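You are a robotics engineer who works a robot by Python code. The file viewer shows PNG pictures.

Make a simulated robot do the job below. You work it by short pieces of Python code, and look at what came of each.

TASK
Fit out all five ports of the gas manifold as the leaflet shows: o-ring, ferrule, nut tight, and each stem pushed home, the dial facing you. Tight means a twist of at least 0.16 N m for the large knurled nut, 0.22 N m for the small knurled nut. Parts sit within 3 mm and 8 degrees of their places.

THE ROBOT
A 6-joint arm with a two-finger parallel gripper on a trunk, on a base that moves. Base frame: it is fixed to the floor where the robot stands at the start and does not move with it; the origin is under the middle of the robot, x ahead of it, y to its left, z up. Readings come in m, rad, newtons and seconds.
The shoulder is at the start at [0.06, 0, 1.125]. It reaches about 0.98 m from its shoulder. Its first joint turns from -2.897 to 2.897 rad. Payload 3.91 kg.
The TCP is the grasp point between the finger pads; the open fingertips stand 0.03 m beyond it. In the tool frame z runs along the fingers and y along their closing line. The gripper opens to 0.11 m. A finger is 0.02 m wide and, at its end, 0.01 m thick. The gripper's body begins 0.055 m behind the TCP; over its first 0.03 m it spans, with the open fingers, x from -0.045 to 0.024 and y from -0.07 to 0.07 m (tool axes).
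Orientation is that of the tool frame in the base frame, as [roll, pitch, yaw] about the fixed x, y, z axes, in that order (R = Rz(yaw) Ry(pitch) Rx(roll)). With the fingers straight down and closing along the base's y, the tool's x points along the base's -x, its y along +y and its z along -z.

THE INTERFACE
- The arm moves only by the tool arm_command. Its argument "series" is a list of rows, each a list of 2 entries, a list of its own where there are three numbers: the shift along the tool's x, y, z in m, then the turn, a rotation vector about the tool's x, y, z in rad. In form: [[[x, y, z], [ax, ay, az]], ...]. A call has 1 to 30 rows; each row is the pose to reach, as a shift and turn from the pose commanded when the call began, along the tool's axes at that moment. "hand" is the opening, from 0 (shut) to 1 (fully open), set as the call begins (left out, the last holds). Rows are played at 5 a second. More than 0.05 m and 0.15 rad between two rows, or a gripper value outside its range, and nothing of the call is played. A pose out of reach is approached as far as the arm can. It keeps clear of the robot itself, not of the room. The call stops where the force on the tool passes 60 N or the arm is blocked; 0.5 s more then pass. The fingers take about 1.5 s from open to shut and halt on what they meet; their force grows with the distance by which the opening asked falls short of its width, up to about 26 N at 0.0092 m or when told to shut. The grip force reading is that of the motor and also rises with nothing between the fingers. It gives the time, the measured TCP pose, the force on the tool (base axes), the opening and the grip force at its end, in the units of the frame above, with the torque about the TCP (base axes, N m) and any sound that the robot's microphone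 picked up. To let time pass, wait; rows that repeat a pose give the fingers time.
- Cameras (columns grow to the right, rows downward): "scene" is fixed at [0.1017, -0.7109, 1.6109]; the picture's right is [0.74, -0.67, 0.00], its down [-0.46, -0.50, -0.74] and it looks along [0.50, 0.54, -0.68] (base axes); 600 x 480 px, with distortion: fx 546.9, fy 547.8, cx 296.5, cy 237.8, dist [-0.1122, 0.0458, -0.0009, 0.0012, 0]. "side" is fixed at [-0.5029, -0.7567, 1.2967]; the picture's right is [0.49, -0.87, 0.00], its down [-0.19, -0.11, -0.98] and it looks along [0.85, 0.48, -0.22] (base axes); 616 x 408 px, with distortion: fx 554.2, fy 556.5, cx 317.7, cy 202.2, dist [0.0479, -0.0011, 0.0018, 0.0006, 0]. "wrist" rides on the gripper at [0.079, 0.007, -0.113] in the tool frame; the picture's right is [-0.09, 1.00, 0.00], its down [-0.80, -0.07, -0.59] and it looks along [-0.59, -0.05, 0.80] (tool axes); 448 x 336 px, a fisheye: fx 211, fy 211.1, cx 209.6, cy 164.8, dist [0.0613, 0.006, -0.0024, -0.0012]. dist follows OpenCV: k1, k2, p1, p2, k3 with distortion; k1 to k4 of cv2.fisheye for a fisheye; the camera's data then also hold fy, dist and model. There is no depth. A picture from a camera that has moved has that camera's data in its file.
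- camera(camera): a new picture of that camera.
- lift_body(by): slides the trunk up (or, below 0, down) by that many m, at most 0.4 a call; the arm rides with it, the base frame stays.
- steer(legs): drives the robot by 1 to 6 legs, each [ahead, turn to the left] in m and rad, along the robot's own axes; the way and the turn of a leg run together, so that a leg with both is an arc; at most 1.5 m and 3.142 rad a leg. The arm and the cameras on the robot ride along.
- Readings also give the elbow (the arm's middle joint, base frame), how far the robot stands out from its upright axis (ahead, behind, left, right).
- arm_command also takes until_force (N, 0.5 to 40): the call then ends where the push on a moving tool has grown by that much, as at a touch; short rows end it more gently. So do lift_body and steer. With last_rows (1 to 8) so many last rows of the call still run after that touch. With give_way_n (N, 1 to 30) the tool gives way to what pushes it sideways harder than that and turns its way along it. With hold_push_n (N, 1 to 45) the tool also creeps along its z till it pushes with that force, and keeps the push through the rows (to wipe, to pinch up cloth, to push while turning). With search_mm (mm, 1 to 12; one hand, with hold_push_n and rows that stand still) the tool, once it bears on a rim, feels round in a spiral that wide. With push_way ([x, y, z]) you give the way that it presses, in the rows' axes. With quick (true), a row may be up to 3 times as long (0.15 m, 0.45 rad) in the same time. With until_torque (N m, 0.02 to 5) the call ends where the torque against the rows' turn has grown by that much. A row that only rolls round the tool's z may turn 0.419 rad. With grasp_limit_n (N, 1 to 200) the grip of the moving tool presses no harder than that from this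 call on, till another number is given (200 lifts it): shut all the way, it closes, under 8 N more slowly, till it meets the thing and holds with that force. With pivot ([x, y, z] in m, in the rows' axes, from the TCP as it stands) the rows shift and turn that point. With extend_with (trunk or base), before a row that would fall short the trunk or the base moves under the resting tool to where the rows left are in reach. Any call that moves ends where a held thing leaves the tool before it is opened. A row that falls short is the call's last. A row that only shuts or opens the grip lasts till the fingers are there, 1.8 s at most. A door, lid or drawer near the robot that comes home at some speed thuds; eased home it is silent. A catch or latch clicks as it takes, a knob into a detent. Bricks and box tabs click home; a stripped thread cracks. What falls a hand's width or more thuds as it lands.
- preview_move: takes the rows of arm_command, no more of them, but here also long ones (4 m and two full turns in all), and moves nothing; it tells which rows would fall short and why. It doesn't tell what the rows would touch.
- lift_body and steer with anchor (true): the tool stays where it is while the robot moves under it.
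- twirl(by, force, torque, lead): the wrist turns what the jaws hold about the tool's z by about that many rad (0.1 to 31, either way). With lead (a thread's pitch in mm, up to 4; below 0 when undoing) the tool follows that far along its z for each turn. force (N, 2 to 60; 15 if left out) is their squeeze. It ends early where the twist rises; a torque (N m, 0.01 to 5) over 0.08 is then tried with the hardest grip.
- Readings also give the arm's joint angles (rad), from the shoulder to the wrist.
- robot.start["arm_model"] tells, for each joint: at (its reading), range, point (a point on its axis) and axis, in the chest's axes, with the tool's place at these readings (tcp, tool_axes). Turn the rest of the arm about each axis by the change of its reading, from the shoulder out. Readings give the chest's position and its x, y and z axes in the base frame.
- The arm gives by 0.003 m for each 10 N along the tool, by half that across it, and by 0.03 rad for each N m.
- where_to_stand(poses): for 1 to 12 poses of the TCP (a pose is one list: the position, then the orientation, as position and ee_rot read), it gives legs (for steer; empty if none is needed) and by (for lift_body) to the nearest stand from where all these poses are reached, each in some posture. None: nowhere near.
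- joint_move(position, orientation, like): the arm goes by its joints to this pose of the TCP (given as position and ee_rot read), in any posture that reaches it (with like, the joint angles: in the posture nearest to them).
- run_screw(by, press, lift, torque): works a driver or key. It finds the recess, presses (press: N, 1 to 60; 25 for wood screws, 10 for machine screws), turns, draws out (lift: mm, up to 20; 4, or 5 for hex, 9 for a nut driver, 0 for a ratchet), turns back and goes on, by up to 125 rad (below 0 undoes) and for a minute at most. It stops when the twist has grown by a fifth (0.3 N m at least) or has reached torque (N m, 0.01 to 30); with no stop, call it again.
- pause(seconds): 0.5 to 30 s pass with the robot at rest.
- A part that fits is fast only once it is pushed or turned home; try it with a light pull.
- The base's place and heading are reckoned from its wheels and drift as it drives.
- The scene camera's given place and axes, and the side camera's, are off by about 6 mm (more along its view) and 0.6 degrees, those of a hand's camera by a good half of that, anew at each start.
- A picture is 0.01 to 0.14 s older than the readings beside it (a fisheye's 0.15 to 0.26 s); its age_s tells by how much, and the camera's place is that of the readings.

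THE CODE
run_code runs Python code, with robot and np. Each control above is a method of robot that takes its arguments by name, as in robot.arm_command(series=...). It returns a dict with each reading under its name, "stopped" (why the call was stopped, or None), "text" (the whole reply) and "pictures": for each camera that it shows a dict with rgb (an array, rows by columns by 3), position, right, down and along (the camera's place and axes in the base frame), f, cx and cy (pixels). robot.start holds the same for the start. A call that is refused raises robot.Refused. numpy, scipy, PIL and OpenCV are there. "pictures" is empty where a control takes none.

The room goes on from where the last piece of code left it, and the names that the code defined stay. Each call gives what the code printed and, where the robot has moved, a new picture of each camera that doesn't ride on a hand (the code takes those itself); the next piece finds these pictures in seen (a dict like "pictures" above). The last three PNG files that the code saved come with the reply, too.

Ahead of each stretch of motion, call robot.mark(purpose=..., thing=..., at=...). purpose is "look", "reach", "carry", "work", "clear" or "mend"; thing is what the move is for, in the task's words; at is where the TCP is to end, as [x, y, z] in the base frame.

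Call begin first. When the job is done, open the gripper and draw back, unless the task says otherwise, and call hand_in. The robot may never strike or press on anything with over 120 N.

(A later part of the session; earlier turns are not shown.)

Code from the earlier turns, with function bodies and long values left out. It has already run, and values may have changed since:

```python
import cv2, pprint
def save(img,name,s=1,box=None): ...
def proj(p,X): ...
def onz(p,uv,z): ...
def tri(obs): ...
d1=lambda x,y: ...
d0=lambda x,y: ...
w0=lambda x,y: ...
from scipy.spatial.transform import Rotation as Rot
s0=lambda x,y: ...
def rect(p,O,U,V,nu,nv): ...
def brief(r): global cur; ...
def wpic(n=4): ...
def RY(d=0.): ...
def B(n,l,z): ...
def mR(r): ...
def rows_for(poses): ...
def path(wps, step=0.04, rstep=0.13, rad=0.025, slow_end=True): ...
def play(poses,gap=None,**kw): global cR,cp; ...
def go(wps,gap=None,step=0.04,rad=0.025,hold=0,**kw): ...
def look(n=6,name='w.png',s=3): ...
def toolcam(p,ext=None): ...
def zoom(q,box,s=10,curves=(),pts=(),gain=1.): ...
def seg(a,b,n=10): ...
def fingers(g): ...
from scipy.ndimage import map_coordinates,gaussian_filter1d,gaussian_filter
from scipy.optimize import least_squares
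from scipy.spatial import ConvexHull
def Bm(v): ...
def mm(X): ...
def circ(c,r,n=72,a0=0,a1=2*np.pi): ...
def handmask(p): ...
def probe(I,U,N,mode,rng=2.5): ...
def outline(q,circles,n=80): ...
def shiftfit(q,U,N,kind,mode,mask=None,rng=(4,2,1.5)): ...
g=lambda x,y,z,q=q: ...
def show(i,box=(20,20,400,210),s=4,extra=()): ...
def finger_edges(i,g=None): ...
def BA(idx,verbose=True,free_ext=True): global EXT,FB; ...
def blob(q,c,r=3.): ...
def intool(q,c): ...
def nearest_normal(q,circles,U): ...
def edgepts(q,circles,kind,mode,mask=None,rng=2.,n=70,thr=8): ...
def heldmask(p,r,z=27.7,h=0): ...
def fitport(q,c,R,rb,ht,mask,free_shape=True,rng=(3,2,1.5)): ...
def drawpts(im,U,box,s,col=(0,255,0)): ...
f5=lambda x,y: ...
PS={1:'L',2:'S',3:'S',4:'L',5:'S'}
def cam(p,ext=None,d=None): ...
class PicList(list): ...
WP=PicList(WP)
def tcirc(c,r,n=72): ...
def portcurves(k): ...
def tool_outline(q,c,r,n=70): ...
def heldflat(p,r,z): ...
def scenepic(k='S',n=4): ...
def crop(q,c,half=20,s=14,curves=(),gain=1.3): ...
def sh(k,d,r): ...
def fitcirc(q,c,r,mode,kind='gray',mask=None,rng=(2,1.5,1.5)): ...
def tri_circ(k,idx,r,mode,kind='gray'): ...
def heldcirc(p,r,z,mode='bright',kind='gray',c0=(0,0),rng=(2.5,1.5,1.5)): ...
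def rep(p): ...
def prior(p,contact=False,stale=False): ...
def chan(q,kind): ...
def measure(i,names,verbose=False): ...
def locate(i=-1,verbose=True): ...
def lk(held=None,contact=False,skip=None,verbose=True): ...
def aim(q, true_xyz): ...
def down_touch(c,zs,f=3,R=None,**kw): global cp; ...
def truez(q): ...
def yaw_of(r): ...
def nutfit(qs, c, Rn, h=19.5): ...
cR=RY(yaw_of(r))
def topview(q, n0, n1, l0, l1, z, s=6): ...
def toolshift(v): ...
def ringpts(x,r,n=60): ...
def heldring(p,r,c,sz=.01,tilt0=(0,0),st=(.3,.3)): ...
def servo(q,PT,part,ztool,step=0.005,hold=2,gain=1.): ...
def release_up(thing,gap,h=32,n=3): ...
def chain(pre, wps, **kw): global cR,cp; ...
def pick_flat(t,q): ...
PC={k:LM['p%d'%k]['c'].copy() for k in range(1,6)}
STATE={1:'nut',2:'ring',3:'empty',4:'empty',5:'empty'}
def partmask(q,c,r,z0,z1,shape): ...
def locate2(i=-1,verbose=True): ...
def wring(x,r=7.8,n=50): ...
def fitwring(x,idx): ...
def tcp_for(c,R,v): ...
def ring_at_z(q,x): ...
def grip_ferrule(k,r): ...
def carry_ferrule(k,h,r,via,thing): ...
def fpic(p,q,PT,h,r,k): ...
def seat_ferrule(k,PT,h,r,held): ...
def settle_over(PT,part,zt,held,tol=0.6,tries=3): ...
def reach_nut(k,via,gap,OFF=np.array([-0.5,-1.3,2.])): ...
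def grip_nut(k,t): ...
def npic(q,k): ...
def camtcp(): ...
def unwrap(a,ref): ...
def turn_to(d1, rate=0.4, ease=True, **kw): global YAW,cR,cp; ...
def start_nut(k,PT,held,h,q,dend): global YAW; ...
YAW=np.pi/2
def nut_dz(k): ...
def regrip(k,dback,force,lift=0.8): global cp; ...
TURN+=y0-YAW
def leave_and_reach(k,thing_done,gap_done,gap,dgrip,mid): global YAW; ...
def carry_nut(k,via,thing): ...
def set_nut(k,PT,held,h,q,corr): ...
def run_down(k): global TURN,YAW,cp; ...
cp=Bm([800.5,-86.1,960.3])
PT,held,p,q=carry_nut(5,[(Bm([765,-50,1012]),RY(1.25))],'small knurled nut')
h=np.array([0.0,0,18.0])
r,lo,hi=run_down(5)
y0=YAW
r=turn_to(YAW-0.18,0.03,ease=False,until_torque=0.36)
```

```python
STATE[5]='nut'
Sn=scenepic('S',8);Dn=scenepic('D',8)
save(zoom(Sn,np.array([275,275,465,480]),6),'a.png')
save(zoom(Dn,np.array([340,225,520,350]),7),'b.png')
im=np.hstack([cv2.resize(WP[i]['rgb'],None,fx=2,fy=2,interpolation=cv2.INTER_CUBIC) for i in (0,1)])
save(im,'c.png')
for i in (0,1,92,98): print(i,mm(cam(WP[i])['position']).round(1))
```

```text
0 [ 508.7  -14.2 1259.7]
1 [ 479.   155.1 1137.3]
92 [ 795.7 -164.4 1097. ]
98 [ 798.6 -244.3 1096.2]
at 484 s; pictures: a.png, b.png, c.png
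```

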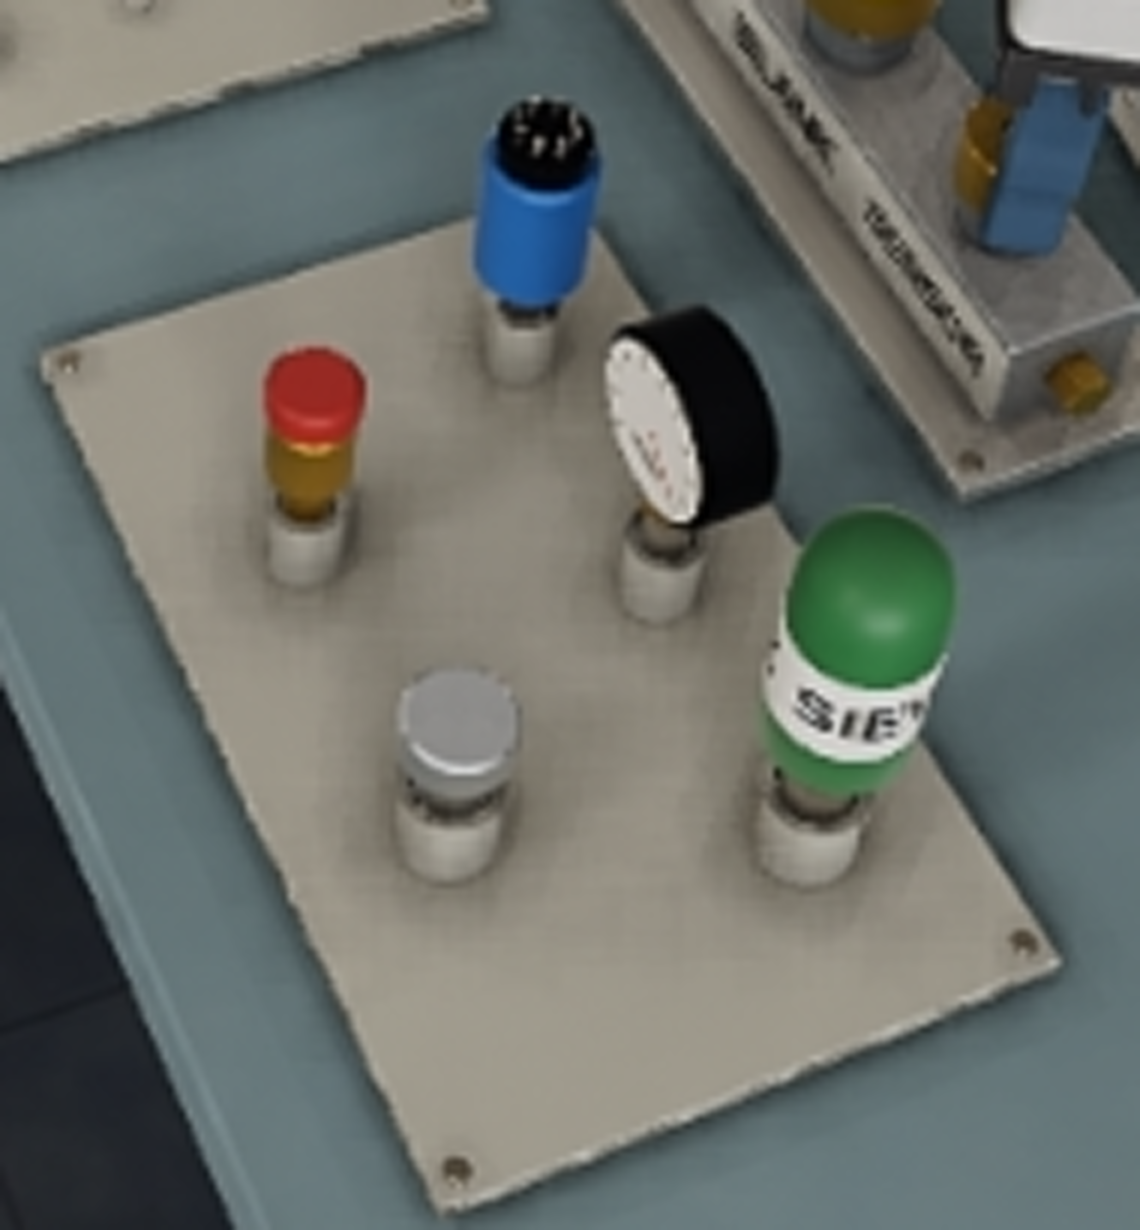

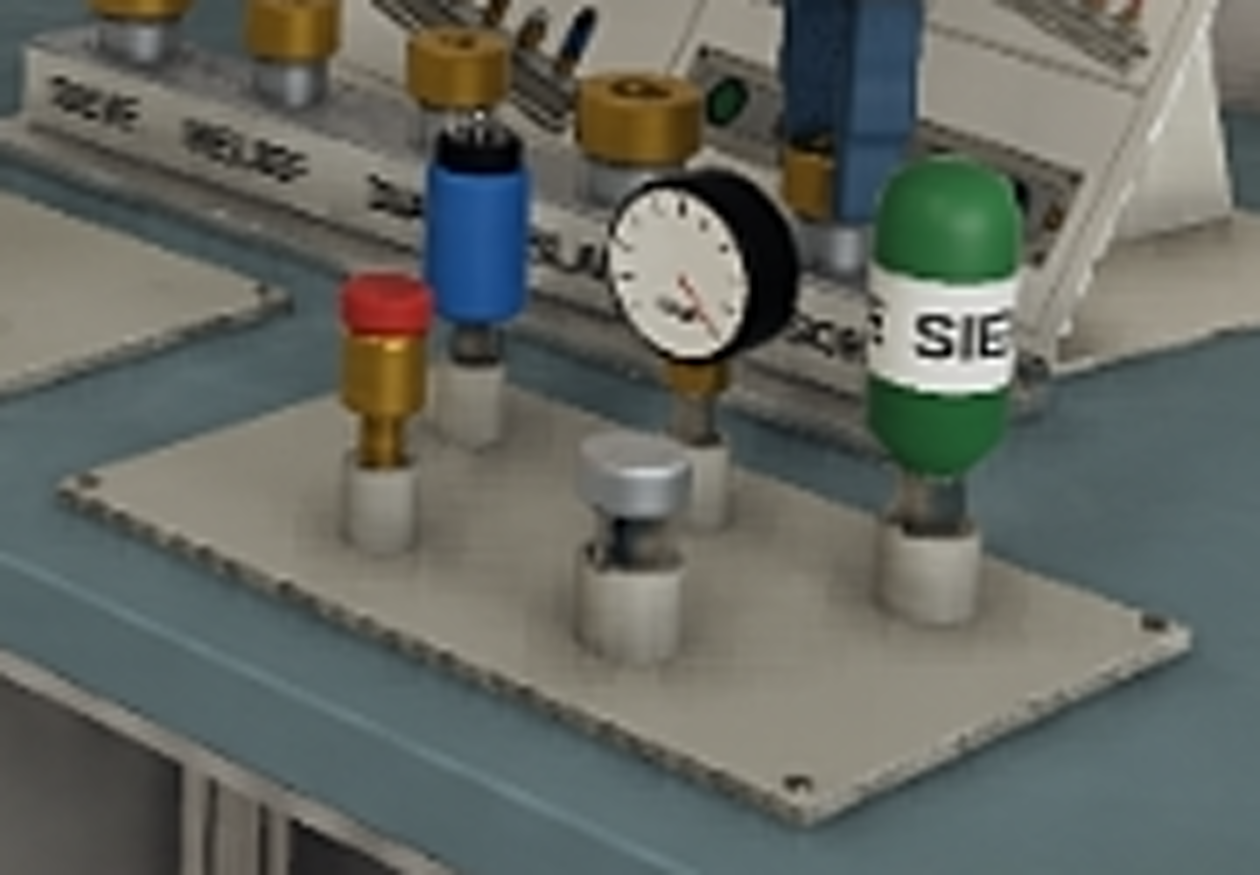

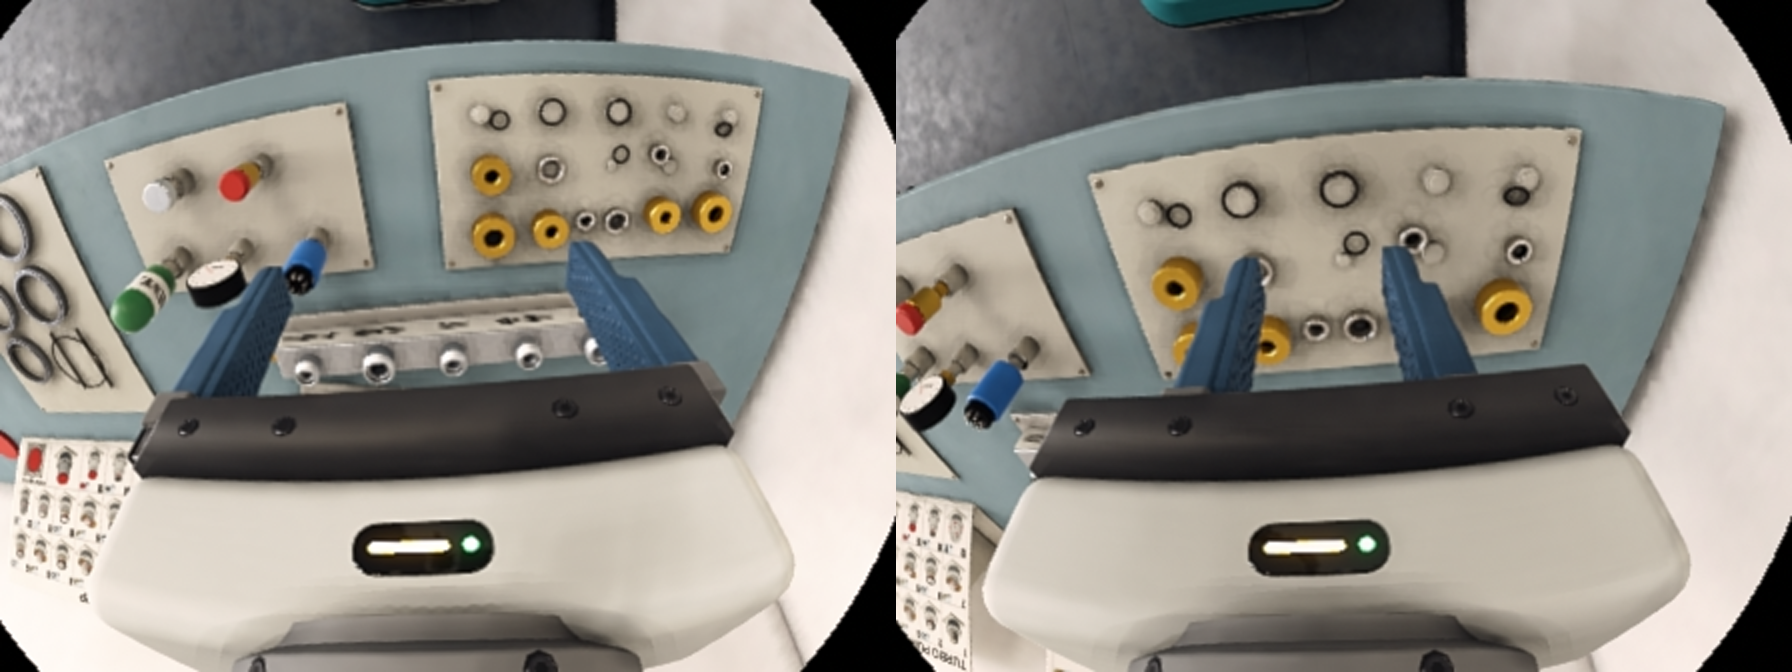

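```python
fS=lambda x,y:np.array([275+(x+.5)/6-.5,275+(y+.5)/6-.5]);fD=lambda x,y:np.array([340+(x+.5)/7-.5,225+(y+.5)/7-.5]);f0=lambda x,y:np.array([(x+.5)/2-.5,(y+.5)/2-.5])
W0=cam(WP[0]);W1=cam(WP[1])
pts={'red':((315,385),(387,284),(234,186)),'blank':((459,718),(635,450),(157,196)),'blue':((546,135),(481,138),(300,281)),'sieve':((871,592),(949,228),(131,312)),'dial':((653,428),(679,274),(214,272)),
'sc5':((68,361),(88,481),(338,112)),'sc7':((456,1169),(797,782),(112,164)),'sc8':((1024,942),(1154,623),None)}
for k,(a,b,c) in pts.items():
    o=[(Sn,fS(*a)),(Dn,fD(*b))]+([(W0,f0(*c))] if c else [])
    X,e=tri(o);print(k,mm(X).round(1),e, 'S+W',mm(tri([o[0],o[2]])[0]).round(1) if c else '', 'S on z',mm(onz(Sn,fS(*a),.8647)).round(1) if 'sc' in k else '')
save(zoom(W0,np.array([45,45,195,175]),8),'a.png')
save(np.hstack([zoom(cam(WP[92]),np.array([290,0,448,200]),4),zoom(cam(WP[98]),np.array([290,0,448,200]),4)]),'b.png')
```

```text
red [ 586.3 -173.3  937.6] [array([0.6, 0.5]), array([-1.,  0.]), array([-0.3,  0.6])] S+W [ 585.5 -172.3  937.9] S on z 
blank [ 586.3 -264.1  915.2] [array([0.4, 1.2]), array([-1. , -0.5]), array([0.1, 0.5])] S+W [ 585.5 -262.9  916.8] S on z 
blue [ 671.  -131.2  955.6] [array([0.9, 0.4]), array([-1.2,  0.1]), array([-0.4,  0.5])] S+W [ 669.9 -130.2  956. ] S on z 
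sieve [ 672.  -299.2  970.4] [array([1.4, 2. ]), array([-0.7, -1.7]), array([ 0.8, -0.9])] S+W [ 670.4 -297.6  974.7] S on z 
dial [ 660.8 -217.4  937.4] [array([0.8, 1.2]), array([-0.8, -0.6]), array([0.2, 0.1])] S+W [ 659.6 -216.4  939.7] S on z 
sc5 [548.7 -91.  864.6] [array([0.6, 0.4]), array([-0.3, -0.3]), array([ 0.1, -0.2])] S+W [548.3 -90.8 865.9] S on z [548.  -89.9 864.7]
sc7 [ 551.8 -346.6  861.2] [array([0.1, 1.2]), array([-0.7, -0.6]), array([0.2, 0.4])] S+W [ 551.3 -345.5  863. ] S on z [ 551.4 -346.2  864.7]
sc8 [ 711.4 -342.9  858.3] [array([0.5, 0.4]), array([-0.5, -0.1])] S+W  S on z [ 708.  -344.6  864.7]
at 484 s; pictures: a.png, b.png
```

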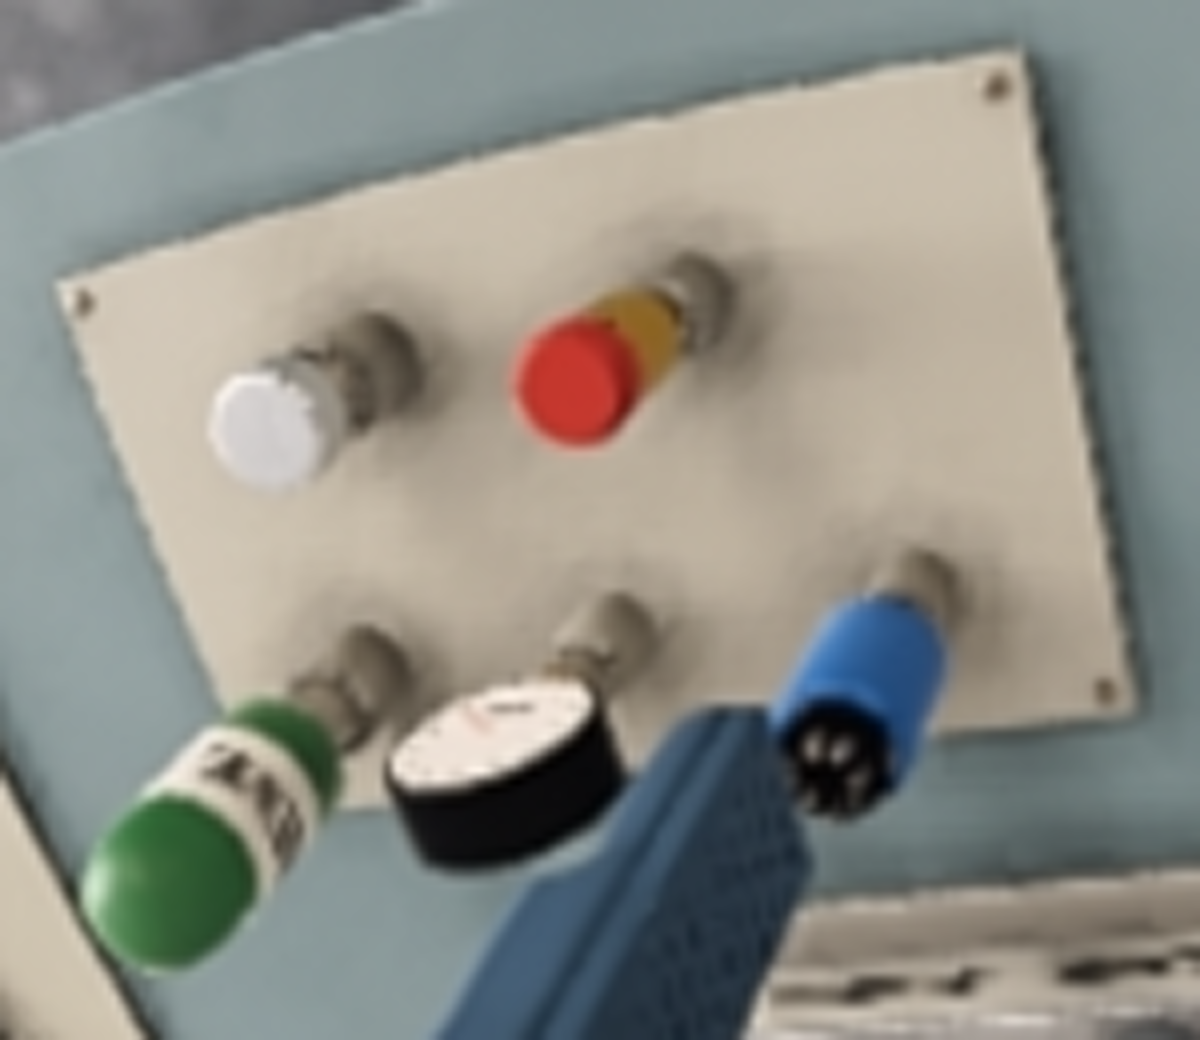

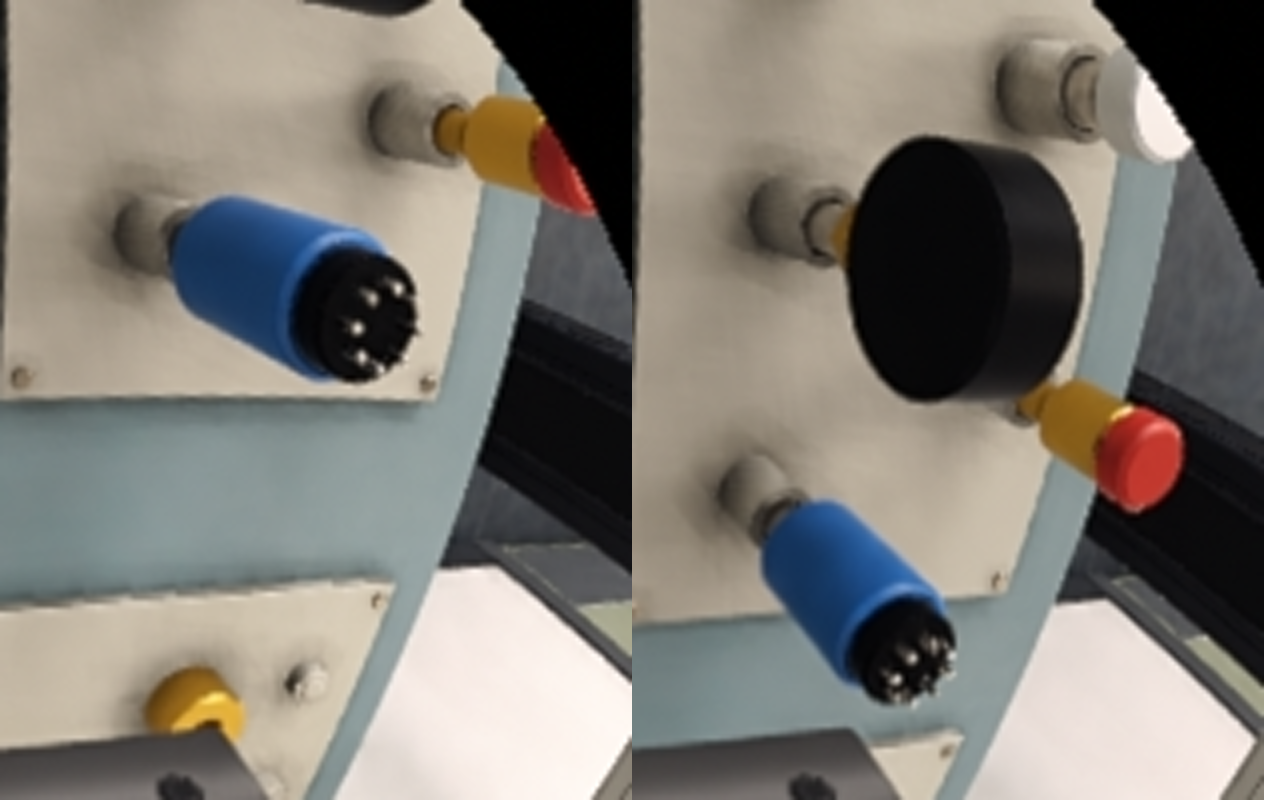

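```python
def hull2(U,n=80):
    h=U[ConvexHull(U).vertices];h=np.vstack([h,h[:1]])
    L=np.r_[0,np.cumsum(np.linalg.norm(np.diff(h,axis=0),axis=1))];t=np.linspace(0,L[-1],n,endpoint=False)
    U=np.c_[np.interp(t,L,h[:,0]),np.interp(t,L,h[:,1])];T=np.roll(U,-1,0)-np.roll(U,1,0);N=np.c_[T[:,1],-T[:,0]];N/=np.linalg.norm(N,axis=1)[:,None]
    N*=np.sign(((U-U.mean(0))*N).sum(1))[:,None];return U,N
TT=np.linspace(0,2*np.pi,60,endpoint=False)
def rev(prof,ax=2):
    # points of a solid of revolution, prof = [(r,h)], local frame
    P=np.vstack([np.c_[r*np.cos(TT),r*np.sin(TT),0*TT+h] for r,h in prof])
    return P if ax==2 else P[:,[2,0,1]]
def rcyl(R,z0,z1,e=1.2): return rev([(R-e,z0),(R-.3*e,z0+.3*e),(R,z0+e),(R,z1-e),(R-.3*e,z1-.3*e),(R-e,z1)])
def shape(k,g):
    if k=='sieve':
        a=np.linspace(0,np.pi/2,8);return rev([(g[2]*np.cos(x)+.01,g[3]-g[2]*np.sin(x)) for x in a]+[(g[2]*np.cos(x)+.01,g[4]+g[2]*np.sin(x)) for x in a])+[g[0],g[1],0]
    if k=='dial':
        P=rev([(g[2],-g[4]/2),(g[2],g[4]/2)],0);return P@Rot.from_rotvec([0,0,g[5]/100]).as_matrix().T+[g[0],g[1],g[3]]
    return rcyl(g[2],g[3],g[4],1.5 if k!='blank' else 1.)+[g[0],g[1],0]
G={'red':np.array([585.5,-172.3,12.5,926,938]),'blank':np.array([585.5,-263,15,903,917]),'blue':np.array([670,-130.2,14.5,902,947]),'sieve':np.array([670.5,-297.6,20,922,975]),'dial':np.array([670.5,-216.4,27,940,22,0.])}
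def cedge(q,U,N,rng=2.):
    s=np.arange(-rng,rng+.01,.1);Q=U[:,None]+s[None,:,None]*N[:,None];g=0
    for ch in range(3):
        v=map_coordinates(q['f32'][...,ch],[Q[...,1],Q[...,0]],order=3,mode='nearest');g=g+(gaussian_filter1d(v,4,axis=1,order=1,mode='nearest')*10)**2
    g=np.sqrt(g/3);i=g.argmax(1);ok=(i>1)&(i<len(s)-2);return s[i],g.max(1)*ok
def nn(q,P,U):
    V,N=hull2(proj(q,Bm(P)),300);j=np.argmin(((U[:,None]-V[None])**2).sum(2),1);return ((U-V[j])*N[j]).sum(1)
VW={'S':Sn,'D':Dn,'0':W0,'92':cam(WP[92]),'98':cam(WP[98])}
use={'red':['S','D','0','98'],'blank':['S','D','0'],'blue':['S','D','0','92','98'],'sieve':['S','D','0'],'dial':['S','D','0','98']}
def draw(q,k,half,s,extra=()):
    P=shape(k,G[k]);c=P.mean(0)-[0,0,8];u=np.round(proj(q,Bm(c))[0]).astype(int);box=np.array([u[0]-half,u[1]-half,u[0]+half,u[1]+half]);H,W_=q['rgb'].shape[:2]
    box[[0,2]]+=max(0,-box[0])-max(0,box[2]-W_);box[[1,3]]+=max(0,-box[1])-max(0,box[3]-H)
    im=zoom(q,box,s)
    for PP,col in [(P,(0,255,0))]+list(extra):
        U,N=hull2(proj(q,Bm(PP)),100);cv2.polylines(im,[np.round(((U-box[:2]+.5)*s-.5)*16).astype(np.int32)],True,col,1,cv2.LINE_AA,4)
    return im
for k in G:
    for rg in(3,2,1.5,1.5):
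        E=[]
        for v in use[k]:
            q=VW[v];U,N=hull2(proj(q,Bm(shape(k,G[k]))),70);o,w=cedge(q,U,N,rg);ok=w>10;E.append((v,(U+o[:,None]*N)[ok]))
        ng=len(G[k])
        def res(x):
            return np.concatenate([nn(VW[v],shape(k,x[:ng]),U-(x[ng:ng+2] if v=='D' else 0))*(1 if v in'SD0' else .5) for v,U in E]+[x[ng:]*.3])
        f=least_squares(res,np.r_[G[k],0,0],loss='cauchy',f_scale=.4,x_scale=1.,diff_step=None);G[k]=f.x[:ng]
    print(k,f.x.round(2),np.median(abs(f.fun)).round(2))
save(np.vstack([np.hstack([draw(VW[v],k,40,3) for k in G]) for v in('S','D','0','98')]),'a.png')
```

```text
red [ 585.   -173.5    12.86  930.2   940.02    0.86    0.83] 0.23
blank [ 585.28 -263.98   13.88  903.67  919.88   -0.34    1.04] 0.22
blue [ 668.58 -132.55   15.39  904.81  951.89    0.9     0.19] 0.23
sieve [ 670.46 -298.27   18.17  913.79  975.85    0.84   -0.99] 0.35
dial [ 669.13 -217.95   26.59  942.33   20.05    0.82    0.75    0.8 ] 0.21
at 484 s; pictures: a.png
```

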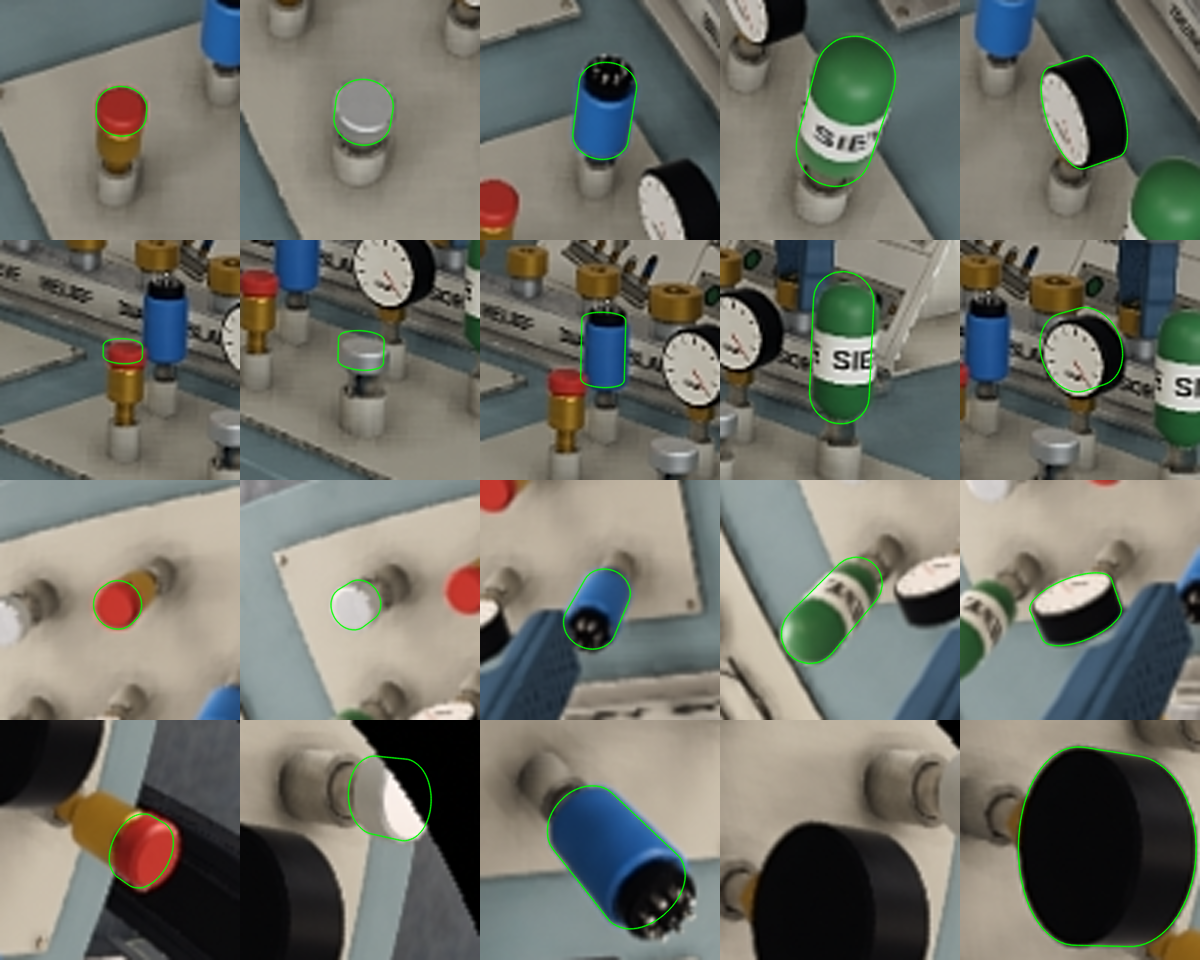

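```python
G['red']=np.array([585.0,-173.3,12.8,930,940.5]);G['blank']=np.array([585.3,-263.8,14,904,919.5]);G['blue']=np.array([668.8,-132.2,15.1,904.8,950.5]);G['sieve']=np.array([670.4,-298.2,18.3,918,975.8])
NAME={'blue':'sensor stem','blank':'blank stem','dial':'dial stem','red':'relief stem','sieve':'sieve stem'}
OFFS=np.array([-0.3,-1.3,1.0])
def fitxy(q,P,mask=None,rngs=(3,2,1.5),thr=10,sel=None):
    # shift (n,l) of the model P that fits its outline in picture q
    x=np.zeros(2)
    for rg in rngs:
        U,N=hull2(proj(q,Bm(P+[*x,0])),90);o,w=cedge(q,U,N,rg);ok=w>thr
        if mask is not None:
            ij=np.clip(np.round(U).astype(int),0,[mask.shape[1]-1,mask.shape[0]-1]);ok&=~mask[ij[:,1],ij[:,0]]
        if sel is not None: ok&=sel(U,N)
        V=(U+o[:,None]*N)[ok]
        f=least_squares(lambda y:nn(q,P+[y[0]-1000,y[1]-1000,0],V)-y[2]+1000,np.r_[x,0]+1000,loss='cauchy',f_scale=.4,diff_step=1e-4);x=f.x[:2]-1000
    return x,f.x[2]-1000,np.median(abs(f.fun)),ok.sum()
def over(q,Ps,box,s=5):
    box=np.array(box);im=zoom(q,box,s)
    for PP,col in Ps:
        U,N=hull2(proj(q,Bm(PP)),120);cv2.polylines(im,[np.round(((U-box[:2]+.5)*s-.5)*16).astype(np.int32)],True,col,1,cv2.LINE_AA,4)
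    return im
c=mm(cp);c[2]=954.3;cp=Bm(c)
robot.mark(purpose='clear',thing='small knurled nut',at=Bm(c+[0,0,45]).tolist())
y0=YAW
play([(cp.copy(),cR.copy())]*3+[(Bm(c+[0,0,z]),RY(y0+a)) for z,a in((5,.0),(20,.04),(40,.12))],gap=0.05)
g=G['blue'];robot.mark(purpose='reach',thing=NAME['blue'],at=Bm([g[0],g[1],945]).tolist())
ps=path([(Bm([775,-160,1020]),RY(-.35)),(Bm([g[0],g[1],1020]+OFFS),RY(-.04)),(Bm([g[0],g[1],985]+OFFS),RY(0))],rad=0.03,step=0.035)
play(ps+[ps[-1]]*2);YAW=0.
p,q=lk();P=shape('blue',g);f=fitxy(q,P,sel=lambda U,N:N[:,1]<0.5);print(f)
save(over(q,[(P,(255,0,0)),(P+[*f[0],0],(0,255,0))],(60,0,400,220),3),'a.png');print(intool(q,[g[0]+f[0][0],g[1]+f[0][1],930]).round(2),nut_dz(5)[0])
```

```text
clock:485.6 | position:[0.6868, -0.4447, 0.995] | ee_rot:[-3.141, -0.007, 2.332] | wrist_force:[-0.3, -0.8, 0.0] | ft_torque:[-0.01, 0.01, -0.01] | finger_gap:0.0502 | gripper_force:0.1 | stopped:None
   >> joints allow a turn about the tool's z of: [2.793, -3.142]
   bench cmd [ 801.4 -166.2  994.3] meas-cmd [0.2 2.  0.7] rot [ 0.6  7.  -1. ]
clock:487.5 | position:[0.5752, -0.3702, 0.9877] | ee_rot:[3.14, -0.009, 2.773] | wrist_force:[0.4, -0.4, 0.7] | ft_torque:[-0.03, -0.01, 0.0] | finger_gap:0.0502 | gripper_force:0.1 | stopped:None
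   >> mean force: [0.2, -0.1, 0.06] / joints allow a turn about the tool's z of: [3.316, -2.618]
   bench cmd [ 668.5 -133.5  986. ] meas-cmd [ 2.  -1.9  1.7] rot [-1.6  9.  -4. ]
pic 100 cam in cmd tool [  76.6    5.  -114. ] in meas tool [  79.6    7.4 -111.6] [-0.476  -0.5188  1.5955]
 pic 100 d [ 1.36 -1.58  1.21  0.87  8.6   3.85] prior [ 1.1 -1.2  1.   0.7  8.8  3.5] ['sc4', 'ms1'] cost 4.1 TCP [ 669.86 -135.08  987.21]
(array([ 0.19197604, -0.55390605]), np.float64(0.7025867104418921), np.float64(0.0796665215076473), np.int64(64))
[ 0.37  2.27 57.22] [np.float64(-0.28), np.float64(-5.57)]
at 488 s; pictures: scene, side, a.png
```

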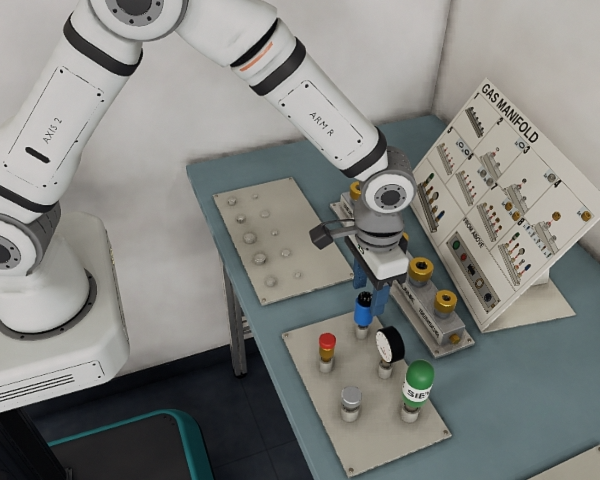

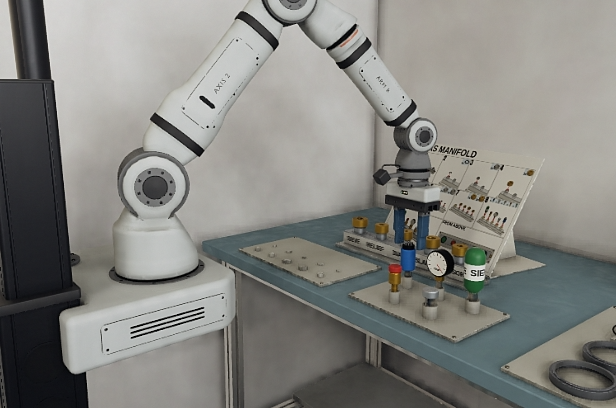

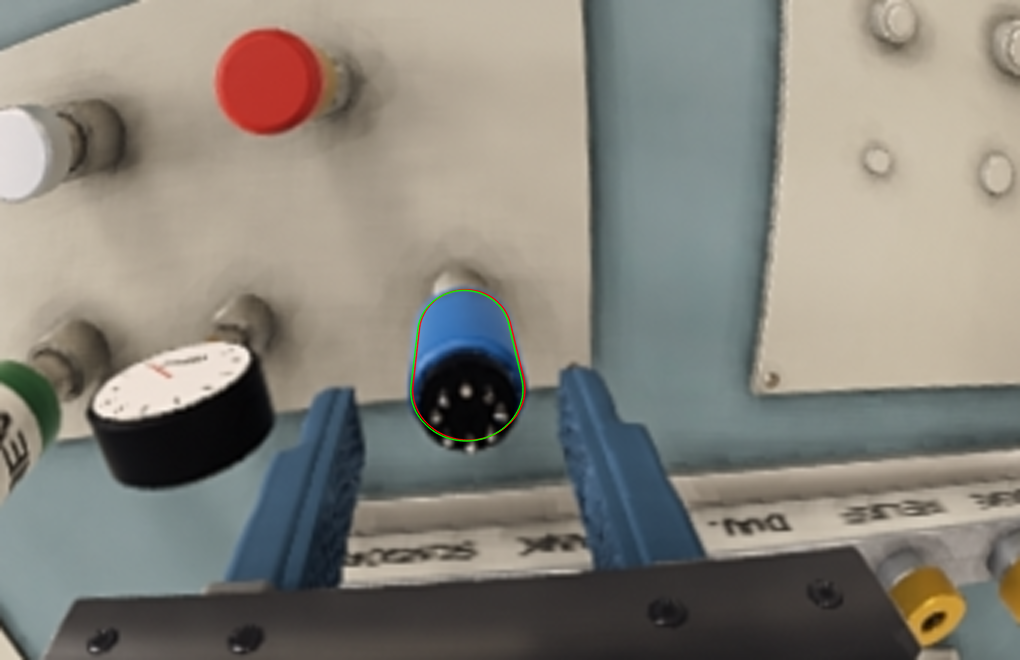

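```python
cb=np.array([g[0]+f[0][0],g[1]+f[0][1],930.]);v=intool(q,cb)
c=toolshift(v[:2]*.8);c[2]-=v[2]-15.5
go([(Bm(c),RY(0))],step=0.014,hold=2)
p,q=lk();P=shape('blue',g);f=fitxy(q,P,sel=lambda U,N:N[:,1]<0.3,mask=None);print(f)
cb=np.array([g[0]+f[0][0],g[1]+f[0][1],930.]);v=intool(q,cb);print(v.round(2))
save(over(q,[(P,(255,0,0)),(P+[*f[0],0],(0,255,0))],(100,40,340,220),4),'a.png')
```

```text
clock:489.2 | position:[0.5734, -0.3648, 0.9444] | ee_rot:[3.14, -0.009, 2.773] | wrist_force:[0.6, 0.6, -0.5] | ft_torque:[-0.02, -0.02, -0.03] | finger_gap:0.0502 | gripper_force:0.1 | stopped:None
   >> mean force: [0.26, 0.09, 0.1] / joints allow a turn about the tool's z of: [3.316, -2.618]
   bench cmd [ 668.2 -131.7  944.3] meas-cmd [-1.3  0.6  0.1] rot [-1.6  9.  -4. ]
pic 101 cam in cmd tool [  77.5    7.  -113.8] in meas tool [  77.1    6.8 -113. ] [-0.4781 -0.5178  1.5941]
(array([0.54142561, 0.91881668]), np.float64(0.9353998411143039), np.float64(0.06543982944049276), np.int64(61))
[-1.52  0.01 14.67]
at 489 s; pictures: scene, side, a.png
```

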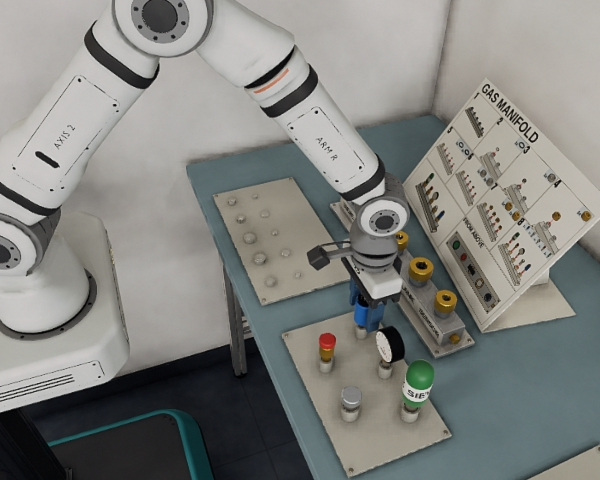

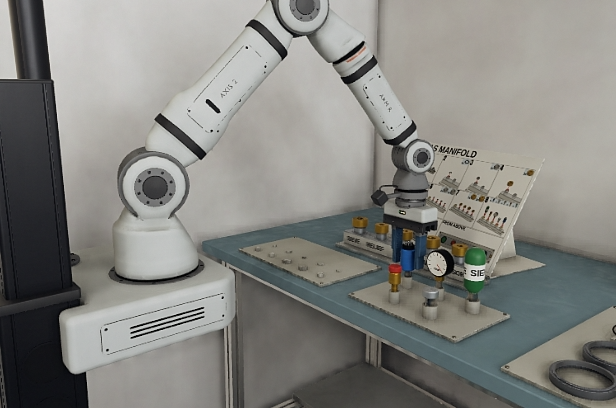

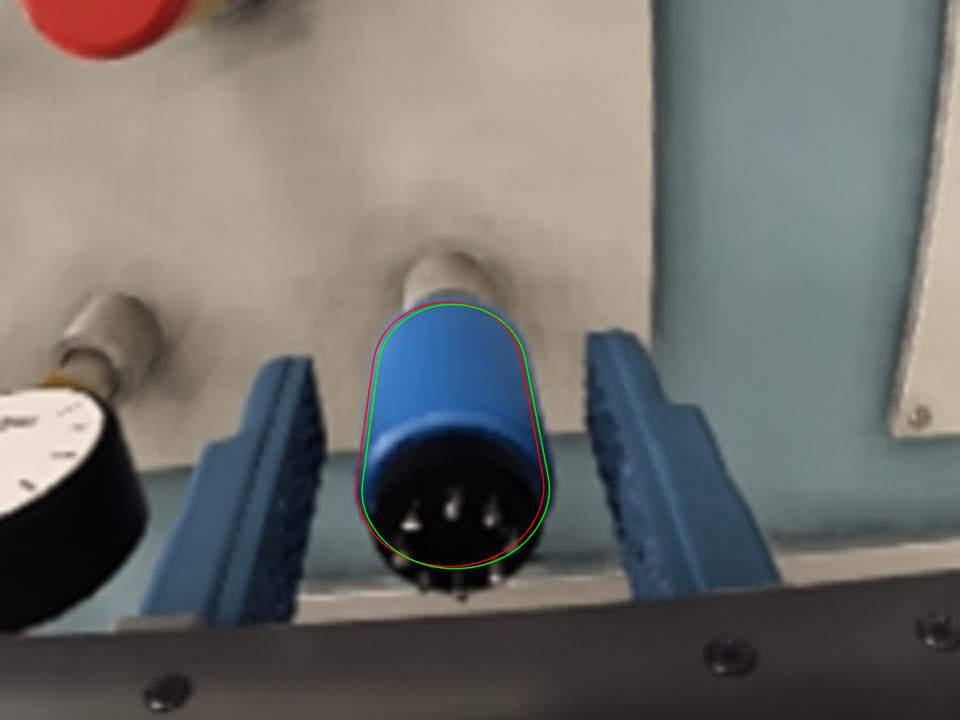

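```python
c=toolshift([-1.2,0])
play([(Bm(c),cR)]*4,gap=0.0,grasp_limit_n=200)
print(cur['finger_gap']);assert 0.026<cur['finger_gap']<0.034
p,q=lk(verbose=False,contact=True);f=fitxy(q,P,sel=lambda U,N:N[:,1]<-0.3);print(f,intool(q,[g[0]+f[0][0],g[1]+f[0][1],930.]).round(2))
ZG=(mm(cur['position'])[2]+camtcp()[2]+mm(cp)[2])/3;print('grip z',ZG)
def carry_stem(name,k,ZG,via,hover=9,zc=24):
    zt=ZG-864.5;c=mm(cp);t=PC[k]+OFFS
    robot.mark(purpose='carry',thing=NAME[name],at=Bm([*PC[k][:2],943+zt]).tolist())
    ps=[(Bm(c+[0,0,z]),cR.copy()) for z in(4,14,30)]
    cp0=cp.copy();globals()['cp']=ps[-1][0].copy()
    R1=RY(0.012 if name!='dial' else DYAW)
    ps+=path([(Bm([c[0],c[1],via[0][2]+zt]),cR.copy())]+[(Bm([w[0],w[1],w[2]+zt]),R1) for w in via[1:]]+[(Bm([t[0],t[1],943+zc+zt]),R1),(Bm([t[0],t[1],943+hover+zt]),R1)],rad=0.028,step=0.036)
    globals()['cp']=cp0
    play(ps+[ps[-1]]*2);return zt
zt=carry_stem('blue',5,ZG,[(0,0,972)])
p,q=lk();Sn=scenepic('S',6);Dn=scenepic('D',6)
NT=lambda k:PC[k]*[1,1,0]+[0,0,943.]
save(zoom(q,np.array([130,30,300,190]),6,[(circ(NT(5),6.4),(0,255,0)),(circ(NT(5),17.3),(0,255,0)),(circ(NT(4),9.6),(0,255,0)),(circ(NT(4),20.4),(0,255,0))]),'a.png')
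save(np.hstack([crop(Sn,NT(5)+[0,0,15],30,10,[(circ(NT(5),6.4),(0,255,0))]),crop(Dn,NT(5)+[0,0,15],30,10,[(circ(NT(5),6.4),(0,255,0))])]),'b.png')
```

```text
clock:490.1 | position:[0.5763, -0.3651, 0.9454] | ee_rot:[-3.141, -0.009, 2.773] | wrist_force:[0.5, -0.8, 0.1] | ft_torque:[0.02, 0.03, 0.0] | finger_gap:0.0314 | gripper_force:25.9 | stopped:None
   >> mean force: [-0.18, -0.43, 0.8] / joints allow a turn about the tool's z of: [3.316, -2.618]
   bench cmd [ 669.4 -131.7  944.3] meas-cmd [0.3 1.4 1.1] rot [ 0.6  9.  -4. ]
0.0314
pic 102 cam in cmd tool [  77.     8.4 -114. ] in meas tool [  78.2    7.2 -112.2] [-0.4745 -0.5175  1.5972]
(array([0.61130003, 1.4991827 ]), np.float64(0.836357657433382), np.float64(0.11955646300083345), np.int64(22)) [ 0.35 -0.47 15.38]
grip z 945.0105064480593
clock:492.8 | position:[0.6879, -0.447, 1.0327] | ee_rot:[-3.141, -0.007, 2.782] | wrist_force:[-0.1, 0.3, -0.1] | ft_torque:[0.04, 0.02, 0.01] | finger_gap:0.0311 | gripper_force:26.1 | stopped:None
   >> mean force: [-0.11, -0.43, -0.72] / joints allow a turn about the tool's z of: [3.316, -2.618]
   bench cmd [ 801.7 -167.6 1032.5] meas-cmd [1.7 1.7 0.2] rot [ 0.6  7.  -1. ]
pic 103 cam in cmd tool [  76.1    7.7 -112.8] in meas tool [  78.6    6.1 -112.1] [-0.4758 -0.5208  1.5965]
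 pic 103 d [ 1.49  0.36  0.28 -0.93  7.18  1.17] prior [ 1.2  0.8  0.1 -0.9  7.3  1.2] ['sc4', 'sc6'] cost 5.1 TCP [ 803.18 -167.2  1032.79]
at 493 s; pictures: scene, side, a.png, b.png
```

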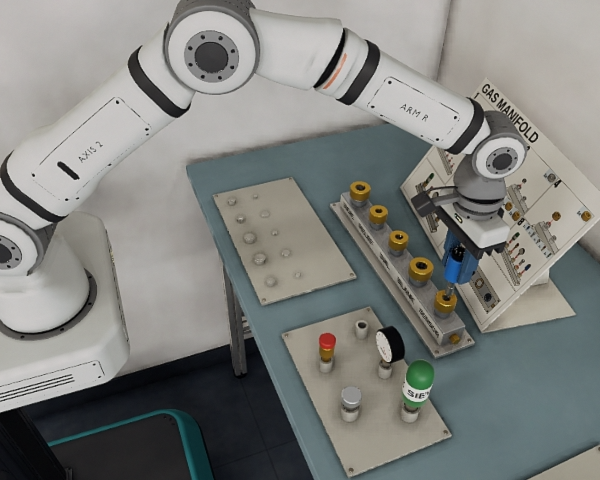

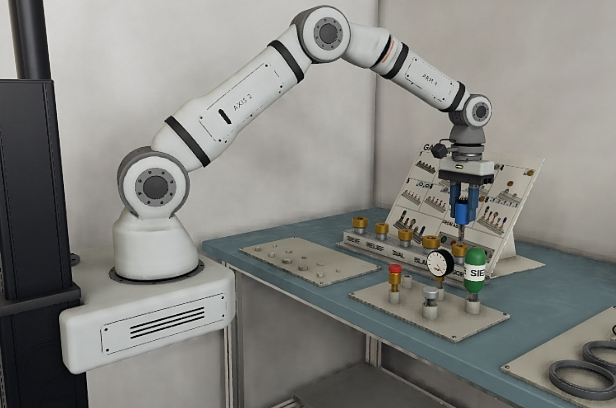

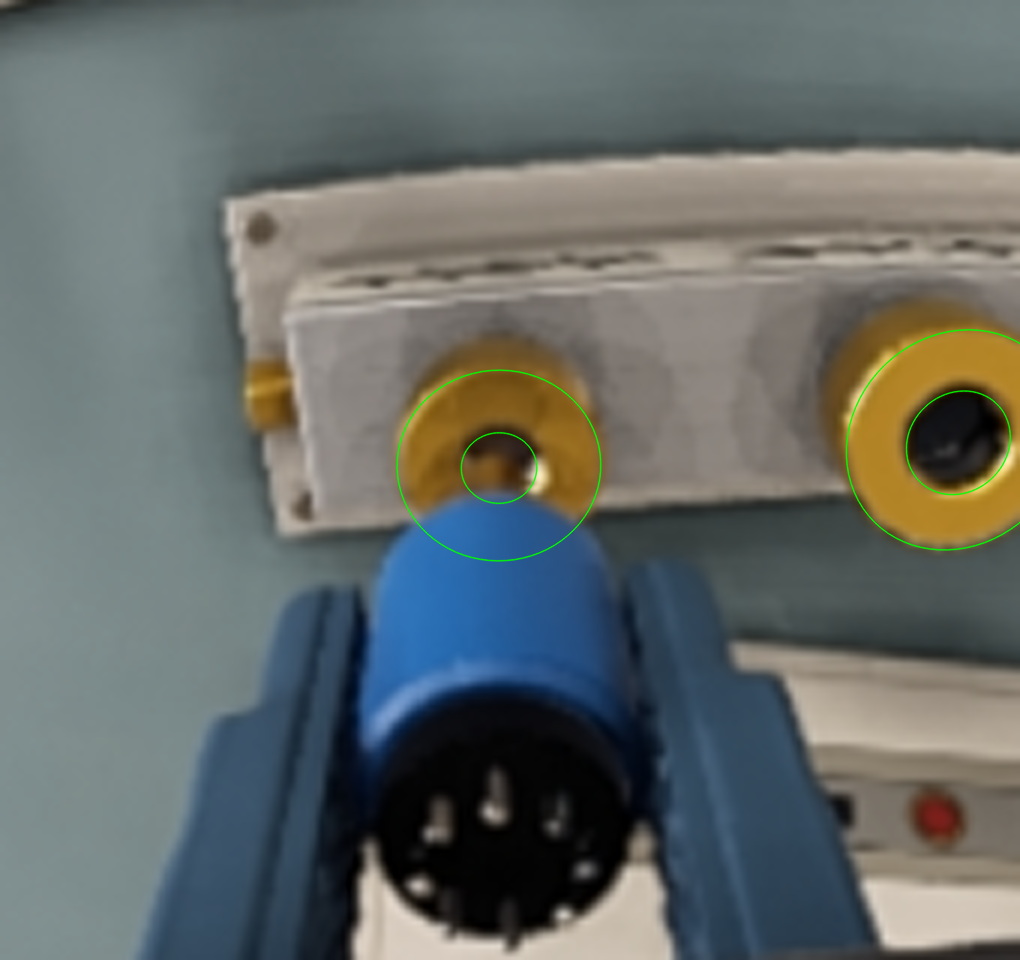

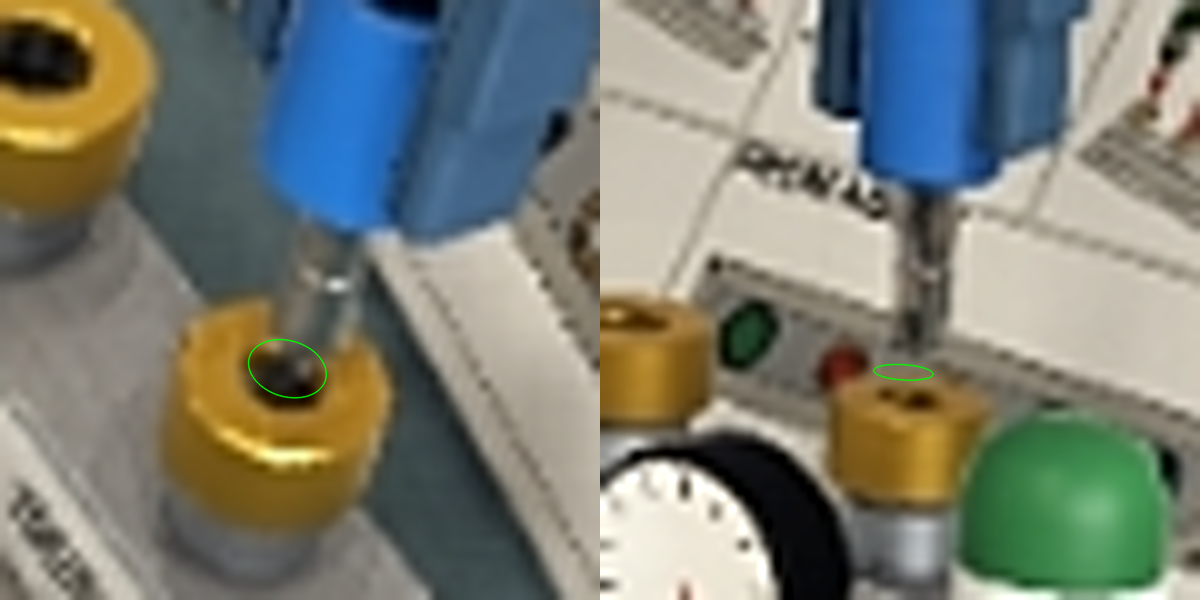

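```python
NR={'L':20.5,'S':17.4}
def nutP(k,zt=943.,h=19.5): return rcyl(NR[PS[k]],zt-h,zt,1.0)+[PC[k][0],PC[k][1],0]
def maskof(q,Ps,grow=1):
    m=np.zeros(q['rgb'].shape[:2],np.uint8)
    for P_ in Ps: cv2.fillConvexPoly(m,cv2.convexHull(np.round(proj(q,Bm(P_))).astype(np.int32)),1)
    return cv2.dilate(m,np.ones((2*grow+1,2*grow+1),np.uint8))>0
def yedge(q,P_,rg,mask=None,n=70):
    U,N=hull2(proj(q,Bm(P_)),n);o,w=probe(chan(q,'RB'),U,N,'down',rg);ok=w>10
    if mask is not None:
        ij=np.clip(np.round(U).astype(int),0,[mask.shape[1]-1,mask.shape[0]-1]);ok&=~mask[ij[:,1],ij[:,0]]
    return (U+o[:,None]*N)[ok]
def off2(q,P_,rngs=(3.5,2,1.5),mask=None):
    x=np.zeros(3)
    for rg in rngs:
        q2=dict(q);q2['cx']=q['cx']+x[0];q2['cy']=q['cy']+x[1];V=yedge(q2,P_,rg,mask)
        f=least_squares(lambda y:nn(q,P_,V-y[:2]+10)-y[2]+10,x+10,loss='cauchy',f_scale=.3,diff_step=1e-3);x=f.x-10
    return x,len(V),np.median(abs(f.fun))
for nm,qq in(('S',Sn),('D',Dn)):
    for k in range(1,6):
        x,n_,e=off2(qq,nutP(k));print(nm,k,x.round(2),n_,round(e,2))
for k in(3,4,5):
    x,n_,e=off2(q,nutP(k),mask=handmask(p));print('W',k,x.round(2),n_,round(e,2))
for nm,qq,s_ in(('sc5',Dn,(88,481)),('sc7',Dn,(797,782)),('sc8',Dn,(1154,623))):
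    X={'sc5':[549.1,-90.3,864.7],'sc7':[551.8,-346.4,864.7],'sc8':[707.5,-345,864.7]}[nm];print(nm,(fD(*s_)-proj(qq,Bm(X))[0]).round(2))
```

```text
S 1 [ 0.12  0.59 -0.08] 70 0.08
S 2 [-0.09  0.7  -0.09] 70 0.09
S 3 [-0.19  0.72 -0.11] 70 0.11
S 4 [-0.12  0.61 -0.07] 70 0.07
S 5 [-0.21  0.71 -0.05] 63 0.06
D 1 [ 0.63 -0.03  0.02] 70 0.08
D 2 [ 0.5   0.64 -0.08] 70 0.11
D 3 [ 0.51  1.13 -0.12] 70 0.11
D 4 [0.78 1.65 0.02] 70 0.17
D 5 [ 0.7   2.45 -0.08] 65 0.18
W 3 [-0.07 -0.62 -0.1 ] 70 0.1
W 4 [ 0.16 -0.5  -0.02] 70 0.08
W 5 [ 0.38 -0.48 -0.11] 49 0.2
sc5 [0.42 0.46]
sc7 [0.75 2.52]
sc8 [0.54 2.47]
at 493 s; pictures: none, as the robot has not moved
```

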